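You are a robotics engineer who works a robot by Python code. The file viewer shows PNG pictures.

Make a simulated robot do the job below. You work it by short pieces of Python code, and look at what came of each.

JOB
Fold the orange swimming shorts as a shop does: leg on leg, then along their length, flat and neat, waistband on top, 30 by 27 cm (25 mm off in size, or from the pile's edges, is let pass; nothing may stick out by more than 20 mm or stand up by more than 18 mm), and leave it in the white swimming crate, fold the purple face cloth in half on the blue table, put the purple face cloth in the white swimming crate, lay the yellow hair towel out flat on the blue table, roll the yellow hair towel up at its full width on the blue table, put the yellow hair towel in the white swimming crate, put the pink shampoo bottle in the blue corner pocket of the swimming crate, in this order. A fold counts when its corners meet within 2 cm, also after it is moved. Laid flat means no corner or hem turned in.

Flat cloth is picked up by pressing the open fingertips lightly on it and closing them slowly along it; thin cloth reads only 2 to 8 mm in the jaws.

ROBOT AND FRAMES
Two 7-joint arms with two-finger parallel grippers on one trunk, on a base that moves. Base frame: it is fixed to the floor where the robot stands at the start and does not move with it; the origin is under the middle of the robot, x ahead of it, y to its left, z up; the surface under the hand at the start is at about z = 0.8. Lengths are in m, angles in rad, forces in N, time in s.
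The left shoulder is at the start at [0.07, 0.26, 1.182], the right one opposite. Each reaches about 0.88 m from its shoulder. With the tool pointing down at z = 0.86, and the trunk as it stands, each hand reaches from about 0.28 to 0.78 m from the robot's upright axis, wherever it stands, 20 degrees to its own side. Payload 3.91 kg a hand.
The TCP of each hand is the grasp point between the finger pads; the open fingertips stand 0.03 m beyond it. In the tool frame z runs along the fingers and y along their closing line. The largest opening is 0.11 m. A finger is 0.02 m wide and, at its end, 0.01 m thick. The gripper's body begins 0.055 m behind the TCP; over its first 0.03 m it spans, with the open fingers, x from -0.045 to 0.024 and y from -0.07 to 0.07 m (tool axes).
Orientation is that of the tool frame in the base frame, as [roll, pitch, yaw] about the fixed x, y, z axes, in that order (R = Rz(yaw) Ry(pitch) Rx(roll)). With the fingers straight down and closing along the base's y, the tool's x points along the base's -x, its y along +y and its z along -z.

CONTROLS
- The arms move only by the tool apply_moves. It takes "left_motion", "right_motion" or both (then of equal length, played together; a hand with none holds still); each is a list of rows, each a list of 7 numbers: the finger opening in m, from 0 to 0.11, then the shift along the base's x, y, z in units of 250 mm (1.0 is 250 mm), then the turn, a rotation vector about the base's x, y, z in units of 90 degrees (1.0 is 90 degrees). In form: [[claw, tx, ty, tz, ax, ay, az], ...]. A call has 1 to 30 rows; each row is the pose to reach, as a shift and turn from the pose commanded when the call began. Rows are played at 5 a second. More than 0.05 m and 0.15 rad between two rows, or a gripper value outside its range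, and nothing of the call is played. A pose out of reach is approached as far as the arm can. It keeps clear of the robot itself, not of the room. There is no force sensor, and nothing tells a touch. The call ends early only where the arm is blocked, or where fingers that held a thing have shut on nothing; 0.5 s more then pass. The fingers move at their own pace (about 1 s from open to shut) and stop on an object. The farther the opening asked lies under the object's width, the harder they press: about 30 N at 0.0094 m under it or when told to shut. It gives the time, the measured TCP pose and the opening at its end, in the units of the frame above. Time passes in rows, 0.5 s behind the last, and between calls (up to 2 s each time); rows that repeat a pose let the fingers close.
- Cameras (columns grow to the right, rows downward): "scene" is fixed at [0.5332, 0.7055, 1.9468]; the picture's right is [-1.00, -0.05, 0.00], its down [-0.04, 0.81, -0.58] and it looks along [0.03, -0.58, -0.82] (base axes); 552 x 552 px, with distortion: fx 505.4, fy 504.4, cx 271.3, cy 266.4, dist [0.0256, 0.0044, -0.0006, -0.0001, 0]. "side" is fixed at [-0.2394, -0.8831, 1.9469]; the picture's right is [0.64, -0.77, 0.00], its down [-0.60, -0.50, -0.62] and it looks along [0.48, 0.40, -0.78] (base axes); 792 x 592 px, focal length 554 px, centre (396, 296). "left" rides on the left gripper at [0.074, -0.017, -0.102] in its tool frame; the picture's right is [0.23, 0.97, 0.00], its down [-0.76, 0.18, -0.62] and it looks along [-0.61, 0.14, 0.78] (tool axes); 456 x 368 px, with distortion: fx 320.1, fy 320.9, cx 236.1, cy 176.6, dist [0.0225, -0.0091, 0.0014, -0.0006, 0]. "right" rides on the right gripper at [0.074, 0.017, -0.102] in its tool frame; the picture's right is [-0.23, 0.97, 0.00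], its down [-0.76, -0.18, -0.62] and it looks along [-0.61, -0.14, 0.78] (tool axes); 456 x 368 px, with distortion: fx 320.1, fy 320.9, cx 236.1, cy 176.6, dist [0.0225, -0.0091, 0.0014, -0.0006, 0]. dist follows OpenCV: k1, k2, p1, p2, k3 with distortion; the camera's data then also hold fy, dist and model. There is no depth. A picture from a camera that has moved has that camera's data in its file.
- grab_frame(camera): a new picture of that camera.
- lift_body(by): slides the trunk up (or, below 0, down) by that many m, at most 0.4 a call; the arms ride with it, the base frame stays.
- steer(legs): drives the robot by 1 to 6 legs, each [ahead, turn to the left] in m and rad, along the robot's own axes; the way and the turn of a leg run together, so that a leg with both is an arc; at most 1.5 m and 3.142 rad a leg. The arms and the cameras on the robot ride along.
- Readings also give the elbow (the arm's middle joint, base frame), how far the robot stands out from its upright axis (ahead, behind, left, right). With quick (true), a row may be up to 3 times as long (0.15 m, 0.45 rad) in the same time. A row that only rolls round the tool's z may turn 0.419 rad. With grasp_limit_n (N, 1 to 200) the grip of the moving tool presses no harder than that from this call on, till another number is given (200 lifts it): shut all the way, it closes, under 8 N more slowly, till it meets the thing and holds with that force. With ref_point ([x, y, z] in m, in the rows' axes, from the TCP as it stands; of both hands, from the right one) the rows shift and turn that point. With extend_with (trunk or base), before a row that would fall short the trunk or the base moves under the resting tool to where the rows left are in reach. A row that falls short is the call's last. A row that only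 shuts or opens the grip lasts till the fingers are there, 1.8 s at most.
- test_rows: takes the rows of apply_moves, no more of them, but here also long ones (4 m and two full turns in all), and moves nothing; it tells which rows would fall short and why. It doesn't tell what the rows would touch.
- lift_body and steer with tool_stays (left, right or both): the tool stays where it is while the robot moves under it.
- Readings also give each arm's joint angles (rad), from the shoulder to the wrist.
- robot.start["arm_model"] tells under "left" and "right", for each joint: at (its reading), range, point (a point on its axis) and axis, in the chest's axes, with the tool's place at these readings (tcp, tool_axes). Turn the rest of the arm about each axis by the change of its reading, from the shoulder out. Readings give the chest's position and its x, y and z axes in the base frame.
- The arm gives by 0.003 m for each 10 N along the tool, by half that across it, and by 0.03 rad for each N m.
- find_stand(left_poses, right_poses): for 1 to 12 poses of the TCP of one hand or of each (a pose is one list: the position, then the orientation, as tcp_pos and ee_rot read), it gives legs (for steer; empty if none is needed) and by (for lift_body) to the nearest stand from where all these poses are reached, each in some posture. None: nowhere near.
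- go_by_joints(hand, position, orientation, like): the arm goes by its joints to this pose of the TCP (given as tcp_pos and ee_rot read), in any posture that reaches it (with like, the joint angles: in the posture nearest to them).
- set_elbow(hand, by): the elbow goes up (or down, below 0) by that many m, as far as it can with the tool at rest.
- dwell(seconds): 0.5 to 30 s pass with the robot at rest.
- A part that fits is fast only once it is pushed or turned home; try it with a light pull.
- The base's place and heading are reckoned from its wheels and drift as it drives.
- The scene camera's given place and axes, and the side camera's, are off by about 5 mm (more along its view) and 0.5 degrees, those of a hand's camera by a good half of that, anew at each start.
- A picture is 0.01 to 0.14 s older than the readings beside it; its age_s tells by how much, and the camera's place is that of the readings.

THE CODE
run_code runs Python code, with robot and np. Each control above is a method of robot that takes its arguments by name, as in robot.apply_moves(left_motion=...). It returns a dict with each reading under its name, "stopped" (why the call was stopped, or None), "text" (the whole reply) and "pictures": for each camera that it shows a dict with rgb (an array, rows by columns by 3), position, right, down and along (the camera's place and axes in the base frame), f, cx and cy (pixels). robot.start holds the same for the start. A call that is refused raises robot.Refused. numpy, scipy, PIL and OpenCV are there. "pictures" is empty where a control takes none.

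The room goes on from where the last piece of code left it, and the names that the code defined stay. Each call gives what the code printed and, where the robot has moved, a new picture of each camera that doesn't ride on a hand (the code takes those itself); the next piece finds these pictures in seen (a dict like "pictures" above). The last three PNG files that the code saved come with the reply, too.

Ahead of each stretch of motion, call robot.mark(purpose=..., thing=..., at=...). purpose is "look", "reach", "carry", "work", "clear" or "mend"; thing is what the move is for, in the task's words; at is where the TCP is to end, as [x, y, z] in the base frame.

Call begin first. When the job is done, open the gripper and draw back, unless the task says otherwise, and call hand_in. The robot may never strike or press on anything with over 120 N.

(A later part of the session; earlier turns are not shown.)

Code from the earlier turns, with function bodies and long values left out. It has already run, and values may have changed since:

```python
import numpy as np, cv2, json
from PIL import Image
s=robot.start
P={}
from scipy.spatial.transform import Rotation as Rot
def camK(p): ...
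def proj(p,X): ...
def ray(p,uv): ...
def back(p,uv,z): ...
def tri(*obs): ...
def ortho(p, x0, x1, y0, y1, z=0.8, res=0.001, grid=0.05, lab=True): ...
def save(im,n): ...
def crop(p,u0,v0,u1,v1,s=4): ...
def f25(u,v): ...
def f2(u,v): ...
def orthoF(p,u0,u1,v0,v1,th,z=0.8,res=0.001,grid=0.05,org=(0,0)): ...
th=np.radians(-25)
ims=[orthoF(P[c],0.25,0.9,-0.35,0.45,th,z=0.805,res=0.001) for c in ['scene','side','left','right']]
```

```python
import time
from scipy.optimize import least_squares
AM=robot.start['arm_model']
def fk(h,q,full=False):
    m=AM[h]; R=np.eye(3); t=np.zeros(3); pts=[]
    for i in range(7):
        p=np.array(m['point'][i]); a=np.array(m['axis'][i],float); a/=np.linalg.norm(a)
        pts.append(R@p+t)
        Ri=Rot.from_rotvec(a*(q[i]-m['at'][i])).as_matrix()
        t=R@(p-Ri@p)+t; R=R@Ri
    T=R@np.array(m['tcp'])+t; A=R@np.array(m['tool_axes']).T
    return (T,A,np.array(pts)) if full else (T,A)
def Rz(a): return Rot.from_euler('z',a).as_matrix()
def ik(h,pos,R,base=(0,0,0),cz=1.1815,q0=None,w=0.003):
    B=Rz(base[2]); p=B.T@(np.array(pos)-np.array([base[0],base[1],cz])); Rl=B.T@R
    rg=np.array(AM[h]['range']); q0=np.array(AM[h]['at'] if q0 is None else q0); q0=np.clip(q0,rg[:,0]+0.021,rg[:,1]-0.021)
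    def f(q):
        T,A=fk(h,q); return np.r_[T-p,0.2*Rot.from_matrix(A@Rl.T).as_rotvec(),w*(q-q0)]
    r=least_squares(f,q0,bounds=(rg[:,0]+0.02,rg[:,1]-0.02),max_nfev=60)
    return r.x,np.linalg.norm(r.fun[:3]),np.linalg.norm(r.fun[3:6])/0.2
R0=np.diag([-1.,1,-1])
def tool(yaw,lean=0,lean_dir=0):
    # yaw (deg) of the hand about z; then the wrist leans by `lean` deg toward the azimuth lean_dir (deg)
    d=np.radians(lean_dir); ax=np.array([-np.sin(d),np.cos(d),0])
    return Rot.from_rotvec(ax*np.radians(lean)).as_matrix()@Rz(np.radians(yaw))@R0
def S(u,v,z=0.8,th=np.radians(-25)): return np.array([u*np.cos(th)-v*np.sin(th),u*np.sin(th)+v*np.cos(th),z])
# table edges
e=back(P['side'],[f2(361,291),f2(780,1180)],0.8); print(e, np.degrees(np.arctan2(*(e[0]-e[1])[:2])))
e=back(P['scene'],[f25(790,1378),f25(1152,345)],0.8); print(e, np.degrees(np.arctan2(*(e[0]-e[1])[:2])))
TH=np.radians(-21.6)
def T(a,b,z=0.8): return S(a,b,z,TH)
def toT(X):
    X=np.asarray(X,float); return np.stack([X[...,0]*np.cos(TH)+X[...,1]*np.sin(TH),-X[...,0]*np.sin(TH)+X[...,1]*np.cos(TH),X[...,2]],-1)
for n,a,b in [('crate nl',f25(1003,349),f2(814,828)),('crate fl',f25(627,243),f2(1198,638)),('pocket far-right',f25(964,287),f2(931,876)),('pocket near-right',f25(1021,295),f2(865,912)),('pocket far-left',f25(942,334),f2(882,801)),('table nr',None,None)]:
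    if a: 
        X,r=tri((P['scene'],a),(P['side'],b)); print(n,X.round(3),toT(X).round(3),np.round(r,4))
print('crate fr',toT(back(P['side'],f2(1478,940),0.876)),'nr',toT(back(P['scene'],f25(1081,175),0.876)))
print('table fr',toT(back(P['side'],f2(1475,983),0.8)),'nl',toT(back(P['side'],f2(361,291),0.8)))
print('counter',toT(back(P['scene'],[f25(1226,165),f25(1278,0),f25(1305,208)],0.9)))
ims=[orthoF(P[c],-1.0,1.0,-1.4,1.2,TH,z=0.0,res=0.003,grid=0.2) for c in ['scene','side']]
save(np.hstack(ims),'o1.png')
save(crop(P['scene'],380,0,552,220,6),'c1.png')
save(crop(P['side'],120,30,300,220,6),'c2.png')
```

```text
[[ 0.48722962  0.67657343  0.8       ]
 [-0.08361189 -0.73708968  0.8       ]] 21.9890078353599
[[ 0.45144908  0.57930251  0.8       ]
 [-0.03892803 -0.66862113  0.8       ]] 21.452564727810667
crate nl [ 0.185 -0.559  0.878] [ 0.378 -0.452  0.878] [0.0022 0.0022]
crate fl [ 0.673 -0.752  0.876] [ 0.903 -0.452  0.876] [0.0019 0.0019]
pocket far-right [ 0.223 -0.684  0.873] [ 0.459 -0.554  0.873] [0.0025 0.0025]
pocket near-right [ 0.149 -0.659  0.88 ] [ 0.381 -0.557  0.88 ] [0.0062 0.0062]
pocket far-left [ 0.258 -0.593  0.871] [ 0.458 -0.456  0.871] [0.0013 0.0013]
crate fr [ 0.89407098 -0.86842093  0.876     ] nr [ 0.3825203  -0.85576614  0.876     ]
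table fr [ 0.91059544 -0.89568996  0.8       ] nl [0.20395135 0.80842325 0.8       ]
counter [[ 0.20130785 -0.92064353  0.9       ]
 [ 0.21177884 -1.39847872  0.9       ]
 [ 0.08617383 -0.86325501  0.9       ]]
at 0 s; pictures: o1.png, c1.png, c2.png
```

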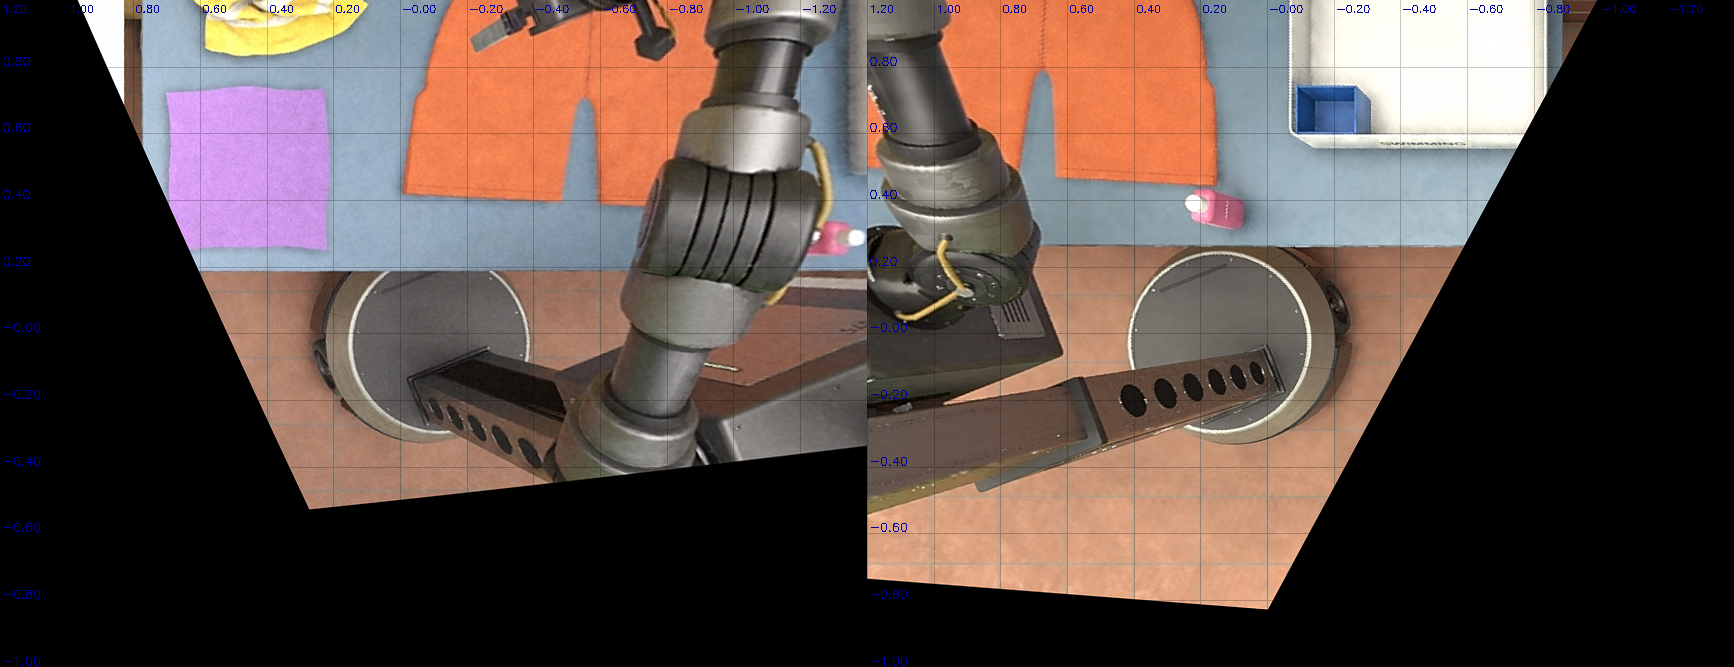

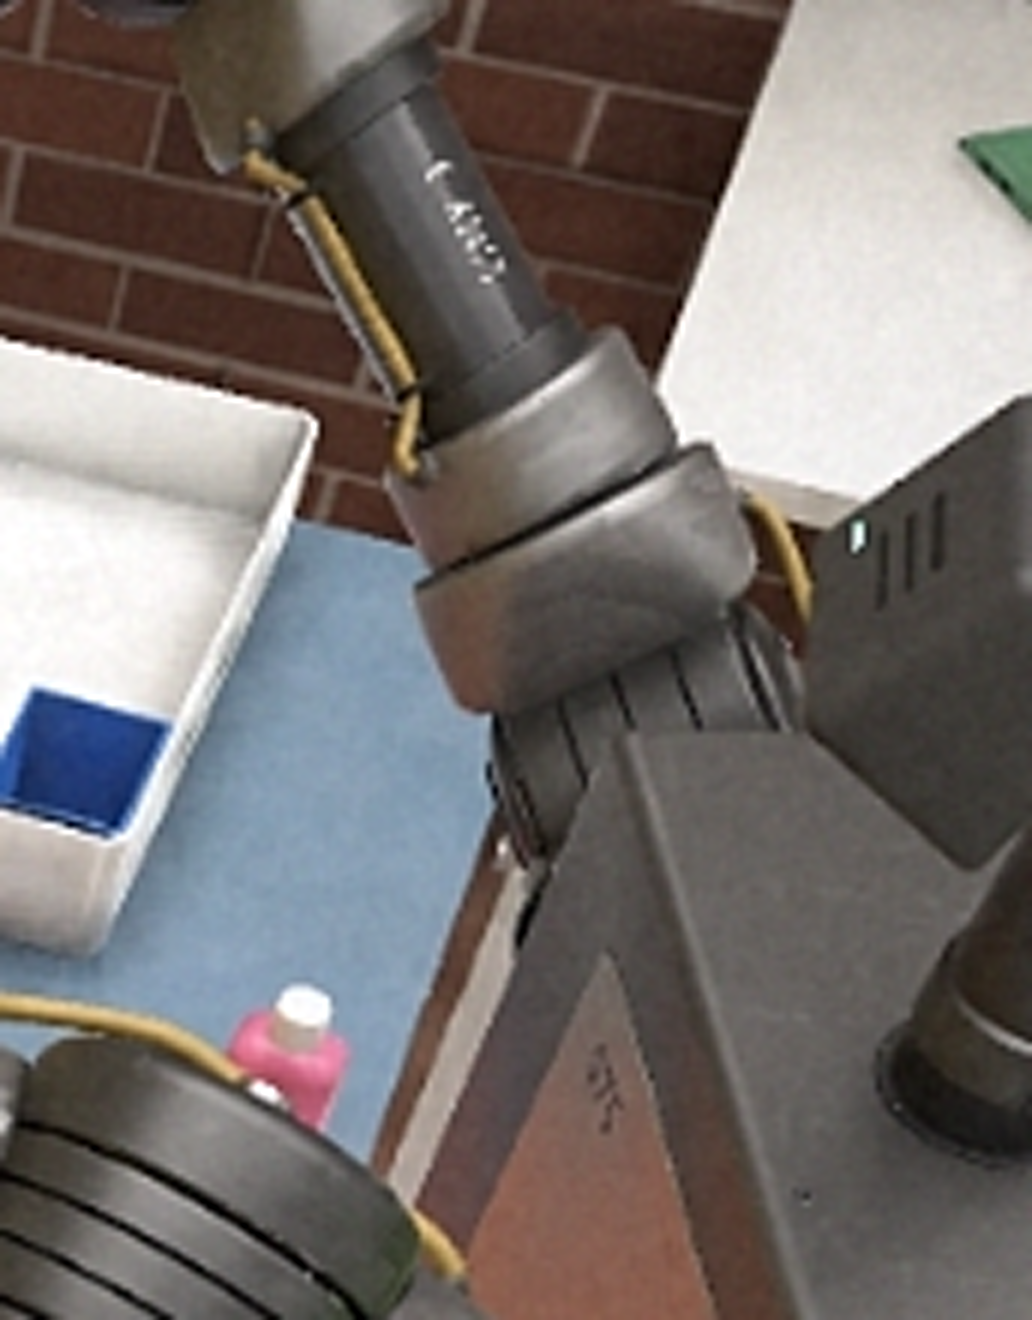

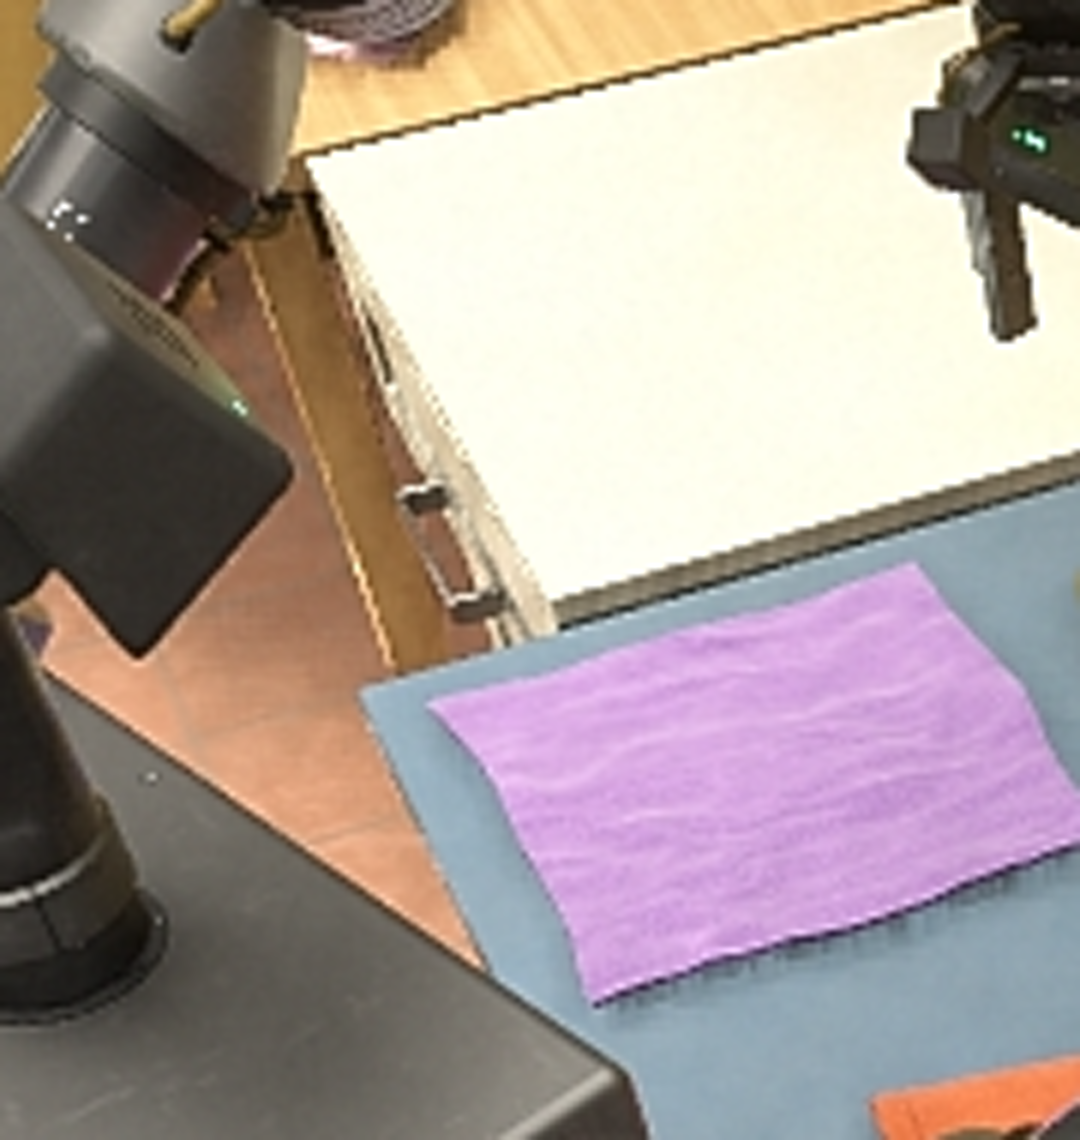

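```python
from scipy.spatial.transform import Slerp, RotationSpline
from scipy.interpolate import PchipInterpolator
HS=('left','right')
def eul(R): return Rot.from_matrix(R).as_euler('xyz')
def mat(e): return Rot.from_euler('xyz',e).as_matrix()
LAST=robot.start
CMD={h:[np.array(LAST[h+'_tcp_pos']),mat(LAST[h+'_ee_rot']),0.11] for h in HS}
def torows(h,poses):
    p0,Rc,_=CMD[h]
    return [[float(np.clip(w,0,0.11))]+list(map(float,(np.array(p)-p0)/0.25))+list(map(float,Rot.from_matrix(R@Rc.T).as_rotvec()/(np.pi/2))) for p,R,w in poses]
def test(left=None,right=None):
    kw={}
    if left: kw['left_motion']=torows('left',left)
    if right: kw['right_motion']=torows('right',right)
    return robot.test_rows(**kw)
def tip(p,R): # TCP for fingertip centre at p
    return np.array(p)-0.03*R[:,2]
import itertools
Z=0.80
for name,(va,vb) in {'L->R':(1,-1),'R->L':(-1,1)}.items():
  for yaw in (-25,):
    for lean in (0,30):
        R=tool(yaw)
        L=[];Rr=[]
        for s in np.linspace(0,1,7):
            c=np.cos(np.pi*s)*va; sn=np.sin(np.pi*s)
            Rk=tool(yaw,lean*c,65)
            L.append((tip(S(0.35,0.051+0.30*c,Z+0.22*sn),Rk),Rk,0.0))
            Rr.append((tip(S(0.775,0.051+0.19*c,Z+0.13*sn),Rk),Rk,0.0))
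        up=lambda q:(q[0]+[0,0,0.15],q[1],q[2])
        r=test([up(L[0])]+L,[up(Rr[0])]+Rr)
        print(name,yaw,lean,r['text'],'\n')
```

```text
L->R -25 0 left hand would fall short: row 4, 5, 6, 7, 8 (row 4: joint 5, 7 at its end (1 is at the shoulder); short by 0.035 m and 0.0 rad; no clear posture reaches the last pose from here; with extend_with the robot looks for a place from which the rows are in reach)
right hand would fall short: row 1, 2, 3, 4, 5, 6 (row 1: joint 3 at its end (1 is at the shoulder); short by 0.169 m and 0.157 rad; another posture of the arm reaches the last pose; with extend_with the robot looks for a place from which the rows are in reach) 

L->R -25 30 left hand would fall short: row 5, 6, 7, 8 (row 5: joint 5, 7 at its end (1 is at the shoulder); short by 0.146 m and 0.227 rad; no clear posture reaches the last pose from here; with extend_with the robot looks for a place from which the rows are in reach)
right hand would fall short: row 1, 2, 3, 4, 5 (row 1: joint 3, 5 at its end (1 is at the shoulder); short by 0.248 m and 0.367 rad; another posture of the arm reaches the last pose; with extend_with the robot looks for a place from which the rows are in reach) 

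R->L -25 0 left hand would fall short: row 1, 2, 3, 4, 5, 6, 7 (row 1: joint 5, 7 at its end (1 is at the shoulder); short by 0.421 m and 0.262 rad; another posture of the arm reaches the last pose; with extend_with the robot looks for a place from which the rows are in reach)
right hand would fall short: row 5, 6, 7, 8 (row 5: joint 3 at its end (1 is at the shoulder); short by 0.036 m and 0.0 rad; no clear posture reaches the last pose from here; it does with the base 0.2 m ahead and 0.0 to the left; with extend_with the robot looks for a place from which the rows are in reach) 

R->L -25 30 left hand would fall short: row 1, 2, 3, 4, 5, 6, 7 (row 1: the arm would meet the robot's body; short by 0.422 m and 0.419 rad; another posture of the arm reaches the last pose; with extend_with the robot looks for a place from which the rows are in reach)
right hand would fall short: row 5, 6, 7, 8 (row 5: joint 3 at its end (1 is at the shoulder); short by 0.017 m and 0.052 rad; no clear posture reaches the last pose from here; it does with the base 0.3 m ahead and 0.0 to the left and the trunk moved by 0.15; with extend_with the robot looks for a place from which the rows are in reach) 

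at 0 s; pictures: scene, side
```

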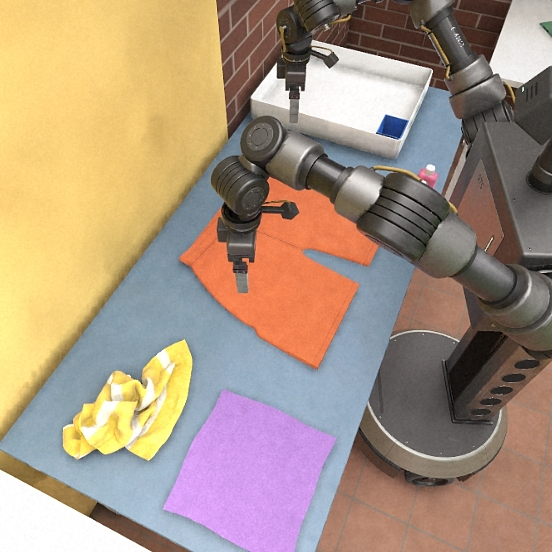

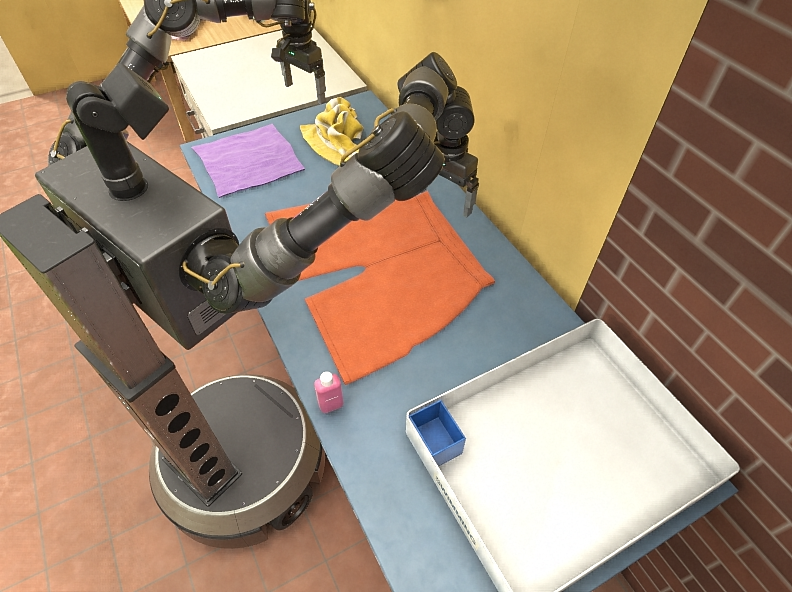

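```python
def _rv(a,t):
    K=np.array([[0,-a[2],a[1]],[a[2],0,-a[0]],[-a[1],a[0],0]]); return np.eye(3)+np.sin(t)*K+(1-np.cos(t))*K@K
_M={h:dict(p=np.array(AM[h]['point']),a=np.array(AM[h]['axis'])/np.linalg.norm(AM[h]['axis'],axis=1,keepdims=True),at=np.array(AM[h]['at']),rg=np.array(AM[h]['range']),tcp=np.array(AM[h]['tcp']),A=np.array(AM[h]['tool_axes']).T) for h in HS}
def fkj(h,q):
    m=_M[h]; R=np.eye(3); t=np.zeros(3); pts=np.zeros((7,3)); ax=np.zeros((7,3))
    for i in range(7):
        p=m['p'][i]; pts[i]=R@p+t; ax[i]=R@m['a'][i]
        Ri=_rv(m['a'][i],q[i]-m['at'][i]); t=R@(p-Ri@p)+t; R=R@Ri
    Tt=R@m['tcp']+t
    J=np.vstack([np.cross(ax,Tt-pts).T,ax.T])
    return Tt,R@m['A'],pts,J
def logR(R):
    c=np.clip((np.trace(R)-1)/2,-1,1); a=np.arccos(c); v=np.array([R[2,1]-R[1,2],R[0,2]-R[2,0],R[1,0]-R[0,1]])
    if a>3.1: return Rot.from_matrix(R).as_rotvec()
    return v*(0.5 if a<1e-6 else a/(2*np.sin(a)))
def ikl(h,p,Rl,q0,it=40,mar=0.03,axis_only=False):
    m=_M[h]; lo=m['rg'][:,0]+mar; hi=m['rg'][:,1]-mar; q=np.clip(np.array(q0,float),lo,hi)
    W=np.array([1,1,1,.25,.25,.25])
    for k in range(it):
        Tt,A,pts,J=fkj(h,q)
        er=np.cross(A[:,2],Rl[:,2]) if axis_only else logR(Rl@A.T)
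        e=np.r_[p-Tt,er]*W; J=J*W[:,None]
        if axis_only: J[:,6]=0; J[3:]=(np.eye(3)-np.outer(A[:,2],A[:,2]))@J[3:]
        if np.linalg.norm(e)<3e-4: break
        free=np.ones(7,bool)
        for _ in range(3):
            Jf=J*free; dq=Jf.T@np.linalg.solve(Jf@Jf.T+4e-4*np.eye(6),e)
            bad=((q<=lo+1e-6)&(dq<0))|((q>=hi-1e-6)&(dq>0))
            if not (bad&free).any(): break
            free&=~bad
        n=np.abs(dq).max(); q=np.clip(q+dq*min(1,0.3/max(n,1e-9)),lo,hi)
    return q,np.linalg.norm(e[:3]),np.linalg.norm(e[3:])/.25
def loc(pos,R,base,cz):
    B=Rz(base[2]); return B.T@(np.array(pos)-np.array([base[0],base[1],cz])),B.T@R
def chain(h,poses,base=(0,0,0),cz=1.1815,q0=None,axis_only=False):
    q=np.array(LAST[h+'_joint angles'] if q0 is None else q0); out=[]
    for ps in poses:
        p,Rl=loc(ps[0],ps[1],base,cz); q,ep,er=ikl(h,p,Rl,q,axis_only=axis_only); out.append((q.copy(),ep,er))
    return out
t0=time.time()
for cz in (1.08,1.18,1.28):
  for lean in (0,):
    print('chest z',cz,'right arm; columns y from 0.4 to -0.9')
    for x in np.arange(0.9,0.1,-0.05):
        s=''
        for y in np.arange(0.4,-0.91,-0.05):
            q,ep,er=ikl('right',np.array([x,y,0.83-cz]),R0,_M['right']['at'],axis_only=True)
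            s+=('%2d'%min(9,int((1.466-abs(q[4]))*10)) if ep<0.002 and er<0.02 else ' .')
        print('%.2f'%x,s)
print(time.time()-t0)
```

```text
chest z 1.08 right arm; columns y from 0.4 to -0.9
0.90  . . . . . . . . . . . . . . . . . . . . . . . . . . .
0.85  . . . . . . . . . . . . . . . . . . . . . . . . . . .
0.80  . . . . . . . . . . . . . . . . . . . . . . . . . . .
0.75  . . . . . . . . . . . . . . . . . . . . . . . . . . .
0.70  . . . . . . . . . . . 4 4 4 4 3 . . . . . . . . . . .
0.65  . . . . . . . . 4 4 4 4 4 4 4 4 4 4 3 . . . . . . . .
0.60  . . . . . . . 4 4 4 4 4 4 4 4 4 4 4 4 4 3 . . . . . .
0.55  . . . . . . 0 4 5 5 5 5 5 5 4 4 4 4 4 4 3 3 . . . . .
0.50  . . . . . . 5 5 5 5 5 5 5 5 4 4 4 4 3 3 3 2 2 . . . .
0.45  . . . . . . 5 5 5 5 5 5 5 5 4 4 4 3 3 2 2 2 2 2 . . .
0.40  . . . . . . 5 5 5 5 5 5 5 4 4 4 3 3 2 1 1 1 1 1 1 . .
0.35  . . . . . . 5 5 5 5 5 5 5 . . 4 3 2 0 . . . . 0 1 . .
0.30  . . . . . . 3 5 5 5 9 . . . . . . 0 . . . . . . . 0 .
0.25  . . . . . . . 5 6 . . . . . . . . . . . . . . . . . .
0.20  . . . . . . . . 3 . . . . . . . . . . . 0 0 0 0 . . .
0.15  . . . . . . . . . . . . . . . . . . . . 0 0 0 0 0 . .
chest z 1.18 right arm; columns y from 0.4 to -0.9
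0.90  . . . . . . . . . . . . . . . . . . . . . . . . . . .
0.85  . . . . . . . . . . . . . . . . . . . . . . . . . . .
0.80  . . . . . . . . . . . . . . . . . . . . . . . . . . .
0.75  . . . . . . . . . . . . . . . . . . . . . . . . . . .
0.70  . . . . . . . . . . . . 5 5 5 4 . . . . . . . . . . .
0.65  . . . . . . . . 5 5 5 5 5 5 5 5 5 5 5 . . . . . . . .
0.60  . . . . . . . 4 5 5 5 5 5 5 5 6 6 6 6 6 5 . . . . . .
0.55  . . . . . . . 5 5 5 5 5 5 6 6 6 6 6 6 5 5 5 . . . . .
0.50  . . . . . . 4 5 5 5 5 5 5 6 6 6 6 5 5 5 5 5 5 . . . .
0.45  . . . . . . 5 5 5 5 5 5 5 5 5 5 5 5 5 5 5 5 5 5 . . .
0.40  . . . . . . 5 5 5 5 5 5 5 5 5 5 5 5 4 4 4 4 4 4 5 . .
0.35  . . . . . . 4 5 5 5 5 5 5 5 5 5 5 4 3 3 3 3 3 4 4 . .
0.30  . . . . . . 1 5 5 5 5 6 . . . 5 4 3 2 1 1 1 1 2 3 5 .
0.25  . . . . . . . 2 5 6 9 . . . . . . 2 0 0 0 0 0 0 2 4 9
0.20  . . . . . . . . 0 2 . . . . . . . . 0 1 1 0 0 0 0 3 7
0.15  . . . . . . . . . . . . . . . . . . 0 0 1 0 0 0 0 1 7
chest z 1.28 right arm; columns y from 0.4 to -0.9
0.90  . . . . . . . . . . . . . . . . . . . . . . . . . . .
0.85  . . . . . . . . . . . . . . . . . . . . . . . . . . .
0.80  . . . . . . . . . . . . . . . . . . . . . . . . . . .
0.75  . . . . . . . . . . . . . . . . . . . . . . . . . . .
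0.70  . . . . . . . . . . . . . . . . . . . . . . . . . . .
0.65  . . . . . . . . . . 6 6 6 6 6 6 7 7 . . . . . . . . .
0.60  . . . . . . . . 5 6 6 6 6 6 7 7 7 7 7 7 . . . . . . .
0.55  . . . . . . . 5 6 6 6 6 6 6 7 7 7 7 7 7 7 8 . . . . .
0.50  . . . . . . 2 5 6 6 6 6 6 7 7 7 7 7 7 7 7 8 8 . . . .
0.45  . . . . . . 4 5 6 6 6 6 6 6 7 7 7 7 7 7 7 7 8 9 . . .
0.40  . . . . . . 4 5 5 6 6 6 6 6 7 7 7 7 7 7 7 7 8 8 9 . .
0.35  . . . . . . 3 5 5 5 5 6 6 6 6 7 7 7 7 7 7 7 7 8 9 . .
0.30  . . . . . . 2 5 5 5 5 5 5 6 6 7 7 7 7 7 6 7 7 8 9 9 .
0.25  . . . . . . 0 3 5 5 5 6 6 6 6 7 7 7 7 6 6 6 6 7 8 9 .
0.20  . . . . . . . 0 2 4 5 4 4 . 6 7 7 7 7 6 . 0 0 0 0 9 .
0.15  . . . . . . . . . 0 . . . . . . 9 8 7 1 2 2 2 3 1 . .
6.78541374206543
at 0 s; pictures: none, as the robot has not moved
```

```python
def backy(p,uv,y):
    c,v=ray(p,uv); v=v[0]; return c+v*(y-c[1])/v[1]
for n,uv in [('chest top fr',(441,420)),('chest top br',(291,527)),('chest bot br',(378,697)),('chest bot fr?',(480,622))]:
    print(n,backy(P['side'],f2(*uv),-0.188).round(3))
print('top',back(P['side'],[f2(441,420),f2(291,527),f2(72,347)],1.30).round(3))
print('top scene',back(P['scene'],[f25(1213,307),f25(1310,640)],1.30).round(3))
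for y in (-0.08,-0.1):
  for n,uv in [('sleeve bot f',(348,735)),('sleeve bot b',(262,803)),('foot f',(484,947)),('foot b',(418,1008)),('col top f',(187,485)),('col top b',(92,545))]:
    print(y,n,backy(P['side'],f2(*uv),y).round(3))
print(tri((P['scene'],f25(1213,307)),(P['side'],f2(441,420))))
print(tri((P['scene'],f25(1110,902)),(P['side'],f2(484,947))))
print(back(P['scene'],[f25(1110,902),f25(1130,1055),f25(1232,1060)],0.30).round(3))
print(back(P['side'],[f2(484,947),f2(418,1008)],0.30).round(3))
```

```text
chest top fr [ 0.113 -0.188  1.285]
chest top br [-0.042 -0.188  1.278]
chest bot br [-0.044 -0.188  1.031]
chest bot fr? [ 0.083 -0.188  1.024]
top [[ 0.105 -0.203  1.3  ]
 [-0.048 -0.21   1.3  ]
 [-0.048  0.128  1.3  ]]
top scene [[ 0.156 -0.116  1.3  ]
 [ 0.158  0.208  1.3  ]]
-0.08 sleeve bot f [-0.063 -0.08   0.868]
-0.08 sleeve bot b [-0.174 -0.08   0.868]
-0.08 foot f [-0.052 -0.08   0.202]
-0.08 foot b [-0.181 -0.08   0.21 ]
-0.08 col top f [-0.07  -0.08   1.277]
-0.08 col top b [-0.155 -0.08   1.276]
-0.1 sleeve bot f [-0.067 -0.1    0.895]
-0.1 sleeve bot b [-0.176 -0.1    0.895]
-0.1 foot f [-0.057 -0.1    0.246]
-0.1 foot b [-0.182 -0.1    0.253]
-0.1 col top f [-0.074 -0.1    1.294]
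-0.1 col top b [-0.157 -0.1    1.293]
(array([ 0.1298266 , -0.16386499,  1.26074393]), [0.004058987701973088, 0.004058987701973065])
(array([-0.0547128 , -0.1046917 ,  0.25252285]), [0.0030478183070737725, 0.0030478183070737877])
[[-0.035 -0.083  0.3  ]
 [-0.029  0.134  0.3  ]
 [-0.159  0.133  0.3  ]]
[[-0.063 -0.125  0.3  ]
 [-0.184 -0.122  0.3  ]]
at 0 s; pictures: none, as the robot has not moved
```

```python
def segd(a,b,c,d):
    s=np.linspace(0,1,8)[:,None]; A=a+(b-a)*s; B=c+(d-c)*s
    return np.linalg.norm(A[:,None]-B[None],axis=2).min()
def caps(h,q):
    Tt,A,p,J=fkj(h,q)
    return [(p[1],p[3],0.06),(p[3],p[4],0.05),(p[4],p[5],0.055),(p[5],Tt-0.08*A[:,2],0.05),(Tt-0.08*A[:,2],Tt+0.03*A[:,2],0.02)]
def boxd(X):
    lo=np.array([-0.04,-0.19,-0.17]); hi=np.array([0.13,0.19,0.085])
    return np.linalg.norm(np.maximum(0,np.maximum(lo-X,X-hi)),axis=-1)
def bodyclear(h,q):
    s=np.linspace(0,1,6)[:,None]
    return min(boxd(a+(b-a)*s).min()-r for a,b,r in caps(h,q)[1:])
def armclear(ql,qr):
    return min(segd(a,b,c,d)-r-r2 for a,b,r in caps('left',ql) for c,d,r2 in caps('right',qr))
xs=np.arange(0.1,0.91,0.04); ys=np.arange(-0.9,0.41,0.04)
t0=time.time(); MAP={}
for cz in (1.15,1.27):
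    M=np.full((len(xs),len(ys)),99.)
    for i,x in enumerate(xs):
        for j,y in enumerate(ys):
            if np.hypot(x-0.07,y+0.26)>0.86: continue
            az=np.degrees(np.arctan2(-0.26-y,0.07-x))
            done=False
            for lean in (0,15,30,45):
                for d in ([0] if lean==0 else ([az] if y<0 else [az,-90])):
                    R=tool(0,lean,d)
                    q,ep,er=ikl('right',tip([x,y,0.8-cz],R),R,_M['right']['at'],it=25,mar=0.07,axis_only=True)
                    if ep<0.002 and er<0.02 and bodyclear('right',q)>0.02: M[i,j]=lean; done=True; break
                if done: break
    MAP[cz]=M
    print(cz,'    '+''.join('%3d'%round(y*100) if k%2==0 else '   ' for k,y in enumerate(ys[::-1])))
    for i in range(len(xs)-1,-1,-1): print('%.2f    '%xs[i],''.join('%3d'%v if v<99 else '  .' for v in M[i,::-1]))
print(time.time()-t0)
```

```text
1.15      38    30    22    14     6    -2   -10   -18   -26   -34   -42   -50   -58   -66   -74   -82   -90
0.90       .  .  .  .  .  .  .  .  .  .  .  .  .  .  .  .  .  .  .  .  .  .  .  .  .  .  .  .  .  .  .  .  .
0.86       .  .  .  .  .  .  .  .  .  .  . 45 45 45 45 45 45 45 45 45 45 45  .  .  .  .  .  .  .  .  .  .  .
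0.82       .  .  .  .  .  .  .  .  . 45 45 45 30 30 30 30 30 30 30 30 30 45 45 45 45  .  .  .  .  .  .  .  .
0.78       .  .  .  .  .  .  . 45 45 30 30 30 30 30 30 15 15 15 30 30 30 30 30 30 45 45 45  .  .  .  .  .  .
0.74       .  .  .  .  . 45 45 45 30 30 15 15 15 15 15 15 15 15 15 15 15 15 15 30 30 30 45 45  .  .  .  .  .
0.70       .  .  .  . 45 45 30 30 30 15 15 15 15 15  0  0  0  0  0 15 15 15 15 15 15 30 30 30 45 45  .  .  .
0.66       .  .  .  . 45 30 30 30 15 15  0  0  0  0  0  0  0  0  0  0  0  0  0 15 15 15 15 30 30 45 45  .  .
0.62       .  .  . 45 45 30 30 15 15  0  0  0  0  0  0  0  0  0  0  0  0  0  0  0  0 15 15 15 30 30 45 45  .
0.58       .  .  . 45 30 30 15 15  0  0  0  0  0  0  0  0  0  0  0  0  0  0  0  0  0  0 15 15 15 30 30 45 45
0.54       .  . 45 45 30 30 15 15  0  0  0  0  0  0  0  0  0  0  0  0  0  0  0  0  0  0  0 15 15 15 30 30 45
0.50       .  . 45 30 30 15 15  0  0  0  0  0  0  0  0  0  0  0  0  0  0  0  0  0  0  0  0  0 15 15 15 30 30
0.46       .  . 45 30 30 15 15  0  0  0  0  0  0  0  0  0  0  0  0  0  0  0  0  0  0  0  0  0  0 15 15 15 30
0.42       .  . 45 30 30 15 15  0  0  0  0  0  0  0  0  0  0  0  0  0  0  0  0  0  0  0  0  0  0  0 15 15 30
0.38       . 45 45 30 30 15 15  0  0  0  0  0  0  0  0  0  0  0  0  0  0  0  0  0  0  0  0  0  0  0  0 15 15
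0.34       . 45 45 30 30 15 15  0  0  0  0  0  0  0  0  0  .  0  0  0  0  0  0  0  0  0  0  0  0  0  0 15 15
0.30       .  . 45 45 30 30 15 15  0  0  0  0  0  .  .  .  .  .  .  .  0  0  0  0  0  0  0  0  0  0  0  0 15
0.26       .  . 45 45 30 30 15 15  0  0  0  0  .  .  .  .  .  .  .  .  .  0  0  0  0  0  0  0  0  0  0  0 15
0.22       .  . 45 45 45 30 30 15 15 15  0  .  .  .  .  .  .  .  .  .  .  .  0  0  0  0  0  0  0  0  0  0  0
0.18       .  .  .  .  .  .  .  .  .  .  .  .  .  .  .  .  .  .  .  .  .  .  .  0  0  0  0  0  0  0  0  0  0
0.14       .  .  .  .  .  .  .  .  .  .  .  .  .  .  .  .  .  .  .  .  .  .  .  0  0  0  0  0  0  0  0  0  0
0.10       .  .  .  .  .  .  .  .  .  .  .  .  .  .  .  .  .  .  .  .  .  .  .  0  0  0  0  0  0  0  0  0  0
1.27      38    30    22    14     6    -2   -10   -18   -26   -34   -42   -50   -58   -66   -74   -82   -90
0.90       .  .  .  .  .  .  .  .  .  .  .  .  .  .  .  .  .  .  .  .  .  .  .  .  .  .  .  .  .  .  .  .  .
0.86       .  .  .  .  .  .  .  .  .  .  .  .  .  .  .  .  .  .  .  .  .  .  .  .  .  .  .  .  .  .  .  .  .
0.82       .  .  .  .  .  .  .  .  .  .  .  . 45 45 45 45 45 45 45 45 45  .  .  .  .  .  .  .  .  .  .  .  .
0.78       .  .  .  .  .  .  .  .  . 45 45 45 30 30 30 30 30 30 30 30 30 30 45 45  .  .  .  .  .  .  .  .  .
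0.74       .  .  .  .  .  .  . 45 45 30 30 30 30 15 15 15 15 15 15 15 30 30 30 30 45 45  .  .  .  .  .  .  .
0.70       .  .  .  .  .  . 45 45 30 30 15 15 15 15 15 15 15 15 15 15 15 15 15 30 30 30 45 45  .  .  .  .  .
0.66       .  .  .  .  . 45 30 30 30 15 15 15  0  0  0  0  0  0  0  0  0 15 15 15 15 30 30 30 45  .  .  .  .
0.62       .  .  .  . 45 30 30 30 15 15  0  0  0  0  0  0  0  0  0  0  0  0  0  0 15 15 15 30 30 45  .  .  .
0.58       .  .  . 45 45 30 15 15 15  0  0  0  0  0  0  0  0  0  0  0  0  0  0  0  0  0 15 15 30 30 45  .  .
0.54       .  .  . 45 30 30 15 15  0  0  0  0  0  0  0  0  0  0  0  0  0  0  0  0  0  0  0 15 15 30 30 45  .
0.50       .  . 45 45 30 30 15 15  0  0  0  0  0  0  0  0  0  0  0  0  0  0  0  0  0  0  0  0 15 15 30 30 45
0.46       .  . 45 30 30 15 15  0  0  0  0  0  0  0  0  0  0  0  0  0  0  0  0  0  0  0  0  0  0 15 15 30 45
0.42       .  . 45 30 30 15 15  0  0  0  0  0  0  0  0  0  0  0  0  0  0  0  0  0  0  0  0  0  0  0 15 15 30
0.38       .  . 45 30 30 15 15  0  0  0  0  0  0  0  0  0  0  0  0  0  0  0  0  0  0  0  0  0  0  0  0 15 30
0.34       . 45 45 30 30 15 15  0  0  0  0  0  0  0  0  0  0  0  0  0  0  0  0  0  0  0  0  0  0  0  0 15 15
0.30       . 45 45 30 30 15 15  0  0  0  0  0  0  0  0  0  0  0  0  0  0  0  0  0  0  0  0  0  0  0  0  0 15
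0.26       . 45 45 30 30 15 15 15  0  0  0  0  0  0  0  0  0  0  0  0  0  0  0  0  0  0  0  0  0  0  0  0 15
0.22       . 45 45 30 30 30 15 15 15  0  0  0  0  0 45 45 45  .  0  0  0  0  0  0  0  0  0  0  0  0  0  0 30
0.18       . 45 30 30 30 30 30 15 15 15 30 30 45 45 45 45 45  .  .  .  0  0  0  0  0  0  0  0  0  0  0  0 15
0.14       . 45 30 30 30 30 30 30 30 30 30 45 45 45 45 45 45  .  .  .  0  0  0  0  0  0  0  0  0  0  0  0  0
0.10       . 45 30 30 15 45 45 45 45 30 30 45 45 45 45 45 45  .  .  .  .  0  0  0  0  0  0  0  0  0  0  0  0
13.927026510238647
at 0 s; pictures: none, as the robot has not moved
```

```python
THS=np.radians(-25); VC=0.051
def baseS(u,v,phi): 
    p=S(u,v); return (p[0],p[1],THS+np.radians(phi))
def toolS(yaw=0,fwd=0,side=0):
    # in the shorts' frame: wrist leans forward (+u) by fwd, to the left (+v) by side (deg)
    return Rz(THS)@Rot.from_euler('y',fwd,degrees=True).as_matrix()@Rot.from_euler('x',-side,degrees=True).as_matrix()@Rz(np.radians(yaw))@R0
def margin(h,q):
    rg=_M[h]['rg']; m=np.minimum(q-rg[:,0],rg[:,1]-q); return m.min(),int(m.argmin())+1
def foldpose(s,fl=(0,20),fr=(-25,-20),sl=(0,0),sr=(0,-20)):
    c=np.cos(np.pi*s); sn=np.sin(np.pi*s); li=lambda a:a[0]+(a[1]-a[0])*s
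    Rl=toolS(0,li(fl),li(sl)); Rr=toolS(0,li(fr),li(sr))
    return (tip(S(0.35,VC+0.305*c,0.80+0.20*sn),Rl),Rl,0),(tip(S(0.78,VC+0.19*c,0.80+0.125*sn),Rr),Rr,0)
def evalfold(ur,vr,p0,p1,sm,cz=1.1815,verbose=False,**kw):
    ql=np.array(LAST['left_joint angles']); qr=np.array(LAST['right_joint angles']); worst=[0,0,9,9,9]
    seq=[(s,p0) for s in np.linspace(0,sm,5)]+[(sm,p) for p in np.linspace(p0,p1,4)[1:]]+[(s,p1) for s in np.linspace(sm,1,5)[1:]]
    for s,ph in seq:
        a,b=foldpose(s,**kw); B=baseS(ur,vr,ph)
        ql,e1,r1=ikl('left',*loc(a[0],a[1],B,cz),ql,mar=0.05); qr,e2,r2=ikl('right',*loc(b[0],b[1],B,cz),qr,mar=0.05)
        cl=armclear(ql,qr); bc=min(bodyclear('left',ql),bodyclear('right',qr))
        if verbose: print('%.2f %3d'%(s,ph),'L',ql.round(2),'%.3f %.2f'%(e1,r1),'R',qr.round(2),'%.3f %.2f'%(e2,r2),'cl %.3f body %.3f'%(cl,bc))
        worst=[max(worst[0],e1+r1*.2),max(worst[1],e2+r2*.2),min(worst[2],cl),min(worst[3],bc),0]
    return np.round(worst[:4],3)
np.set_printoptions(suppress=True,linewidth=200,precision=3)
print(evalfold(0.08,-0.18,42,8,0.58,verbose=True))
for ur,vr,p0,p1 in [(0.07,-0.25,45,10),(0.07,-0.25,45,20),(0.07,-0.1,38,0),(0.07,-0.1,38,-10),(0.1,0.0,30,-15),(0.1,0.04,25,-20)]:
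    print(ur,vr,p0,p1,evalfold(ur,vr,p0,p1,0.58))
```

```text
0.00  42 L [ 1.76  0.34 -2.3   1.57 -0.91  0.18  2.06] 0.000 0.00 R [ 1.38 -0.28 -2.52  0.08 -0.99  0.4   2.95] 0.035 0.12 cl 0.199 body 0.237
0.14  42 L [ 1.93  0.32 -2.23  1.69 -1.04  0.31  2.17] 0.000 0.00 R [ 1.47 -0.27 -2.52  0.08 -1.07  0.48  2.95] 0.013 0.04 cl 0.182 body 0.245
0.29  42 L [ 2.06  0.22 -2.08  1.85 -1.14  0.43  2.41] 0.000 0.00 R [ 1.57 -0.14 -1.72  0.08 -1.29 -0.13  2.52] 0.013 0.06 cl 0.181 body 0.258
0.43  42 L [ 2.11  0.02 -1.88  1.94 -1.16  0.54  2.74] 0.000 0.00 R [ 1.62 -0.02 -1.57  0.08 -1.42 -0.18  2.37] 0.048 0.18 cl 0.125 body 0.207
0.58  42 L [ 1.95 -0.27 -1.56  1.84 -1.42  0.53  2.95] 0.001 0.01 R [ 1.61  0.08 -1.99  0.08 -1.42  0.33  2.32] 0.092 0.27 cl 0.053 body 0.132
0.58  30 L [ 1.93 -0.09 -1.6   1.9  -1.42  0.58  2.95] 0.024 0.11 R [ 1.62 -0.08 -1.46  0.08 -1.41 -0.18  2.21] 0.051 0.22 cl 0.057 body 0.176
0.58  19 L [ 1.91  0.11 -1.64  1.99 -1.42  0.63  2.95] 0.047 0.21 R [ 1.6  -0.28 -1.51  0.08 -1.29 -0.13  2.22] 0.026 0.11 cl 0.046 body 0.200
0.58   8 L [ 1.9   0.36 -1.66  2.11 -1.42  0.66  2.95] 0.071 0.30 R [ 1.53 -0.35 -1.21  0.3  -1.19 -0.46  2.14] 0.000 0.00 cl 0.088 body 0.203
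0.68   8 L [ 1.83  0.   -1.7   1.81 -1.42  0.67  2.95] 0.075 0.35 R [ 1.43 -0.07 -1.21  0.8  -1.28 -0.51  2.34] 0.000 0.00 cl 0.054 body 0.200
0.79   8 L [ 1.72 -0.27 -1.75  1.53 -1.42  0.64  2.95] 0.067 0.33 R [ 1.35  0.08 -1.18  1.   -1.27 -0.51  2.35] 0.000 0.00 cl 0.035 body 0.193
0.90   8 L [ 1.55 -0.35 -1.78  1.35 -1.42  0.51  2.95] 0.067 0.24 R [ 1.27  0.18 -1.18  1.07 -1.2  -0.49  2.29] 0.000 0.00 cl 0.039 body 0.197
1.00   8 L [ 1.33 -0.35 -1.75  1.32 -1.42  0.27  2.95] 0.041 0.20 R [ 1.19  0.21 -1.2   1.06 -1.09 -0.46  2.19] 0.000 0.00 cl 0.054 body 0.195
[0.144 0.146 0.035 0.132]
0.07 -0.25 45 10 [0.119 0.11  0.041 0.172]
0.07 -0.25 45 20 [ 0.082  0.154 -0.098  0.169]
0.07 -0.1 38 0 [ 0.171  0.163 -0.015  0.125]
0.07 -0.1 38 -10 [ 0.207  0.163 -0.087  0.125]
0.1 0.0 30 -15 [ 0.247  0.028 -0.097  0.112]
0.1 0.04 25 -20 [ 0.253  0.021 -0.095  0.117]
at 0 s; pictures: none, as the robot has not moved
```

```python
def cur_base(): return tuple(LAST['robot x, y, heading'])
def emu(pose,B):
    # the pose that, from the present stand, equals `pose` seen from stand B
    C=cur_base(); D=Rz(C[2]-B[2]); p=D@(np.array(pose[0])-[B[0],B[1],0])+[C[0],C[1],0]
    return (p,D@pose[1],pose[2])
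def foldpose(s,fl=(0,20),fr=(-25,-20),sl=(0,0),sr=(0,-20),yl=-180,yr=0):
    c=np.cos(np.pi*s); sn=np.sin(np.pi*s); li=lambda a:a[0]+(a[1]-a[0])*s
    Rl=toolS(yl,li(fl),li(sl)); Rr=toolS(yr,li(fr),li(sr))
    return (tip(S(0.355,VC+0.305*c,0.80+0.20*sn),Rl),Rl,0),(tip(S(0.778,VC+0.19*c,0.80+0.125*sn),Rr),Rr,0)
def testfold(ur,vr,p0,p1,sm,**kw):
    seq=[(s,p0) for s in np.linspace(0,sm,5)]+[(sm,p) for p in np.linspace(p0,p1,4)[1:]]+[(s,p1) for s in np.linspace(sm,1,5)[1:]]
    L=[];Rr=[]
    for s,ph in seq:
        a,b=foldpose(s,**kw); B=baseS(ur,vr,ph); L.append(emu(a,B)); Rr.append(emu(b,B))
    midl=((CMD['left'][0]+L[0][0])/2,tool(-110),0); midr=((CMD['right'][0]+Rr[0][0])/2,CMD['right'][1],0)
    return test([midl]+L,[midr]+Rr)['text']
t0=time.time()
print(testfold(0.08,-0.18,42,8,0.58))
print(testfold(0.1,-0.18,42,8,0.58,fr=(-35,-25),fl=(0,10),sl=(0,15)))
print(time.time()-t0)
```

```text
left hand would fall short: row 2, 3, 4, 5, 6, 7, 8, 9, 10, 11, 12, 13 (row 2: joint 5, 7 at its end (1 is at the shoulder); short by 0.084 m and 2.042 rad; another posture of the arm reaches the last pose; with extend_with the robot looks for a place from which the rows are in reach)
right hand would fall short: row 2, 3, 5, 6, 7 (row 2: joint 3 at its end (1 is at the shoulder); short by 0.068 m and 0.244 rad; another posture of the arm reaches the last pose; with extend_with the robot looks for a place from which the rows are in reach)
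left hand would fall short: row 2, 3, 4, 5, 6, 7, 8, 9, 10, 11, 12, 13 (row 2: joint 5, 7 at its end (1 is at the shoulder); short by 0.087 m and 2.077 rad; another posture of the arm reaches the last pose; with extend_with the robot looks for a place from which the rows are in reach)
right hand would fall short: row 2, 3, 4, 5, 6, 7, 8, 9, 10, 11, 12, 13 (row 2: joint 3, 7 at its end (1 is at the shoulder); short by 0.034 m and 0.14 rad; another posture of the arm reaches the last pose; with extend_with the robot looks for a place from which the rows are in reach)
1.799597978591919
at 0 s; pictures: scene, side
```

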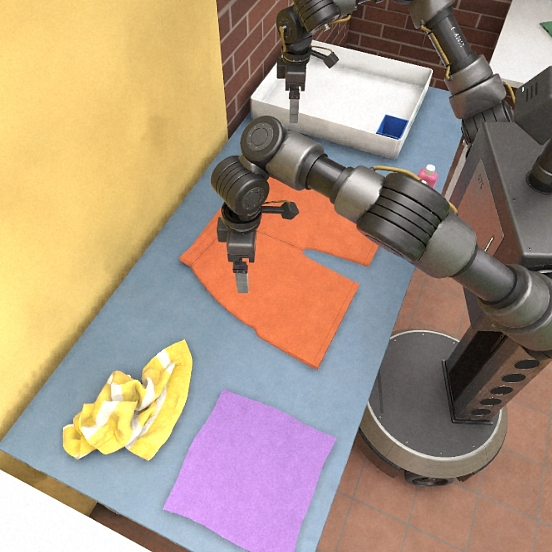

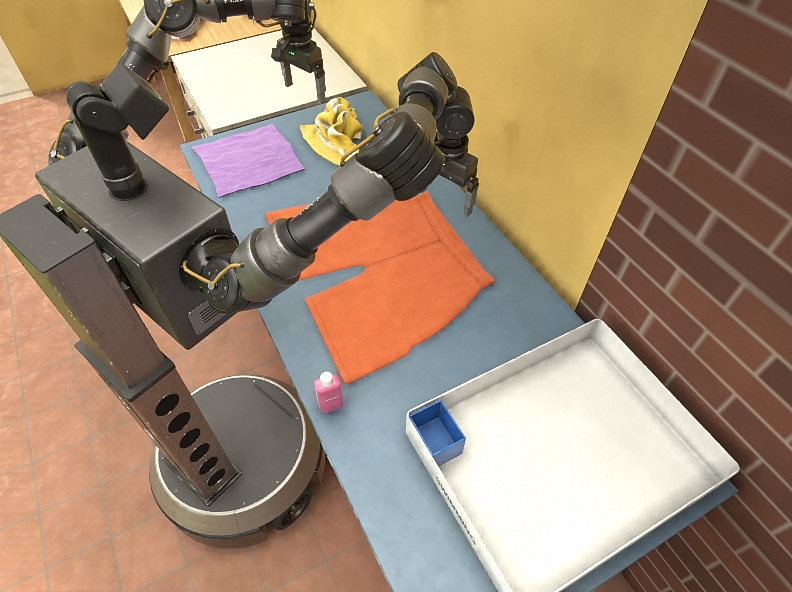

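```python
def torows(h,poses):
    p0,Rc,_=CMD[h]; rows=[]; prev=np.zeros(3)
    for p,R,w in poses:
        v=Rot.from_matrix(R@Rc.T).as_rotvec(); n=np.linalg.norm(v)
        if n>1e-6:
            c=[v*(1+2*np.pi*k/n) for k in (-1,0,1)]; v=min(c,key=lambda a:np.linalg.norm(a-prev))
        prev=v
        rows.append([float(np.clip(w,0,0.11))]+list(map(float,(np.array(p)-p0)/0.25))+list(map(float,v/(np.pi/2))))
    return rows
def testfold(B0,B1,sm,**kw):
    B0=np.array(B0,float);B1=np.array(B1,float)
    seq=[(s,B0) for s in np.linspace(0,sm,5)]+[(sm,B0+(B1-B0)*k) for k in (1/3,2/3,1)]+[(s,B1) for s in np.linspace(sm,1,5)[1:]]
    L=[];Rr=[]
    for s,b_ in seq:
        a,b=foldpose(s,**kw); B=baseS(*b_); L.append(emu(a,B)); Rr.append(emu(b,B))
    midl=((CMD['left'][0]+L[0][0])/2,tool(-110),0); midr=((CMD['right'][0]+Rr[0][0])/2,tool(70),0)
    return test([midl]+L,[midr]+Rr)['text']
for B0,B1,sm,kw in [((0.15,-0.14,42),(0.07,-0.18,10),0.55,dict(fr=(-30,-35),fl=(0,10),sl=(0,15),sr=(0,0))),
                    ((0.13,-0.16,40),(0.13,-0.16,8),0.55,dict(fr=(-35,-25),fl=(0,20),sl=(0,10),sr=(0,-15))),
                    ((0.13,-0.22,45),(0.13,-0.22,15),0.55,dict(fr=(-40,-25),fl=(0,20),sl=(0,0),sr=(0,-15))),
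                    ((0.12,-0.18,30),(0.12,-0.18,30),0.55,dict(fr=(-45,-25),fl=(0,25),sl=(0,15),sr=(-10,-15))),
                    ((0.15,-0.05,30),(0.08,-0.06,-5),0.55,dict(fr=(-30,-30),fl=(0,10),sl=(0,20),sr=(0,-20))),
                    ]:
    print(B0,B1,testfold(B0,B1,sm,yr=180,**kw),'\n')
```

```text
(0.15, -0.14, 42) (0.07, -0.18, 10) right hand would fall short: row 9 (row 9: joint 2 at its end (1 is at the shoulder); short by 0.021 m and 0.035 rad; another posture of the arm reaches the last pose; with extend_with the robot looks for a place from which the rows are in reach) 

(0.13, -0.16, 40) (0.13, -0.16, 8) left hand would fall short: row 9, 10 (row 9: joint 4 at its end (1 is at the shoulder); short by 0.034 m and 0.122 rad; another posture of the arm reaches the last pose; with extend_with the robot looks for a place from which the rows are in reach)
right hand would fall short: row 2 (row 2: joint 3 at its end (1 is at the shoulder); short by 0.017 m and 0.087 rad; another posture of the arm reaches the last pose; with extend_with the robot looks for a place from which the rows are in reach) 

(0.13, -0.22, 45) (0.13, -0.22, 15) left hand would fall short: row 9 (row 9: joint 3, 4 at its end (1 is at the shoulder); short by 0.007 m and 0.017 rad; another posture of the arm reaches the last pose; with extend_with the robot looks for a place from which the rows are in reach)
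right hand would fall short: row 2, 3 (row 2: joint 3 at its end (1 is at the shoulder); short by 0.087 m and 0.471 rad; another posture of the arm reaches the last pose; with extend_with the robot looks for a place from which the rows are in reach) 

(0.12, -0.18, 30) (0.12, -0.18, 30) left hand would fall short: row 12, 13 (row 12: joint 2 at its end (1 is at the shoulder); short by 0.042 m and 0.035 rad; no clear posture reaches the last pose from here; it does with the tool turned by [-0.209, -0.087, 0.122] rad about the base axes; with extend_with the robot looks for a place from which the rows are in reach)
right hand would fall short: row 2 (row 2: the arm would meet the robot's body; short by 0.014 m and 0.07 rad; another posture of the arm reaches the last pose; with extend_with the robot looks for a place from which the rows are in reach) 

(0.15, -0.05, 30) (0.08, -0.06, -5) left hand would fall short: row 9, 10 (row 9: joint 4 at its end (1 is at the shoulder); short by 0.046 m and 0.157 rad; another posture of the arm reaches the last pose; with extend_with the robot looks for a place from which the rows are in reach)
at 0 s; pictures: scene, side
```

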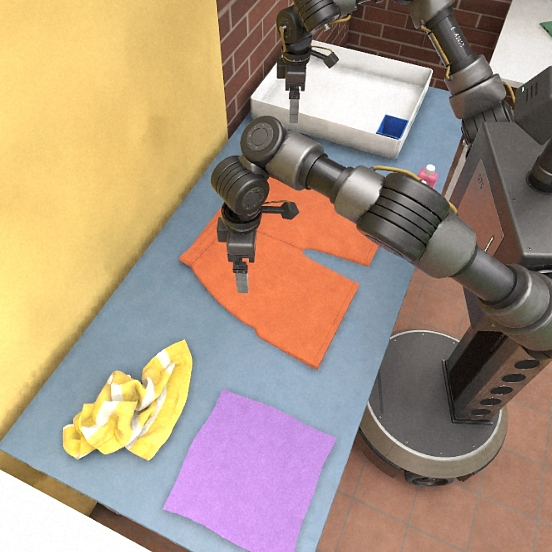

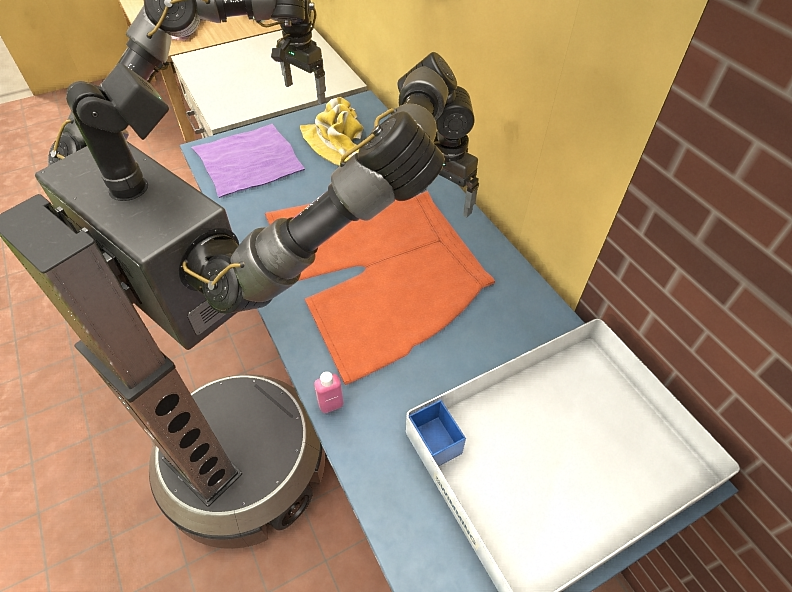

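```python
def foldpose(s,fl=(0,20),fr=(-25,-20),sl=(0,0),sr=(0,-20),yl=-180,yr=180,hh=0.18):
    c=np.cos(np.pi*s); sn=np.sin(np.pi*s); li=lambda a:a[0]+(a[1]-a[0])*s
    Rl=toolS(yl,li(fl),li(sl)); Rr=toolS(yr,li(fr),li(sr))
    return (tip(S(0.355,VC+0.305*c,0.80+hh*sn),Rl),Rl,0),(tip(S(0.778,VC+0.19*c,0.80+hh*0.62*sn),Rr),Rr,0)
import re
def short(t): return re.sub(r'; with extend_with[^)]*','',t).replace('(1 is at the shoulder)','')
for B0,B1,sm,kw in [((0.14,0.065,25),(0.04,0.05,-15),0.55,dict(fr=(-20,-35),fl=(0,10),sl=(0,25),sr=(0,-20))),
                    ((0.14,0.065,25),(0.06,0.06,-10),0.5,dict(fr=(-20,-30),fl=(0,15),sl=(0,30),sr=(0,-20))),
                    ((0.15,-0.05,30),(0.05,-0.075,0),0.55,dict(fr=(-30,-35),fl=(0,15),sl=(0,20),sr=(0,-15))),
                    ((0.15,-0.05,30),(0.06,-0.075,3),0.6,dict(fr=(-30,-30),fl=(0,15),sl=(0,25),sr=(0,-15))),
                    ((0.15,-0.10,35),(0.06,-0.135,8),0.6,dict(fr=(-30,-30),fl=(0,15),sl=(0,15),sr=(0,-15))),
                    ((0.15,-0.14,40),(0.07,-0.18,14),0.6,dict(fr=(-30,-30),fl=(0,15),sl=(0,15),sr=(0,-15))),
                    ]:
    print(B0,B1,short(testfold(B0,B1,sm,**kw)),'\n')
```

```text
(0.14, 0.065, 25) (0.04, 0.05, -15) left hand would fall short: row 4, 6 (row 4: joint 3, 4 at its end ; short by 0.076 m and 0.07 rad; another posture of the arm reaches the last pose)
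right hand would fall short: row 9 (row 9: joint 2 at its end ; short by 0.01 m and 0.017 rad; another posture of the arm reaches the last pose) 

(0.14, 0.065, 25) (0.06, 0.06, -10) every row is in reach 

(0.15, -0.05, 30) (0.05, -0.075, 0) every row is in reach 

(0.15, -0.05, 30) (0.06, -0.075, 3) every row is in reach 

(0.15, -0.1, 35) (0.06, -0.135, 8) every row is in reach 

(0.15, -0.14, 40) (0.07, -0.18, 14) every row is in reach
at 0 s; pictures: scene, side
```

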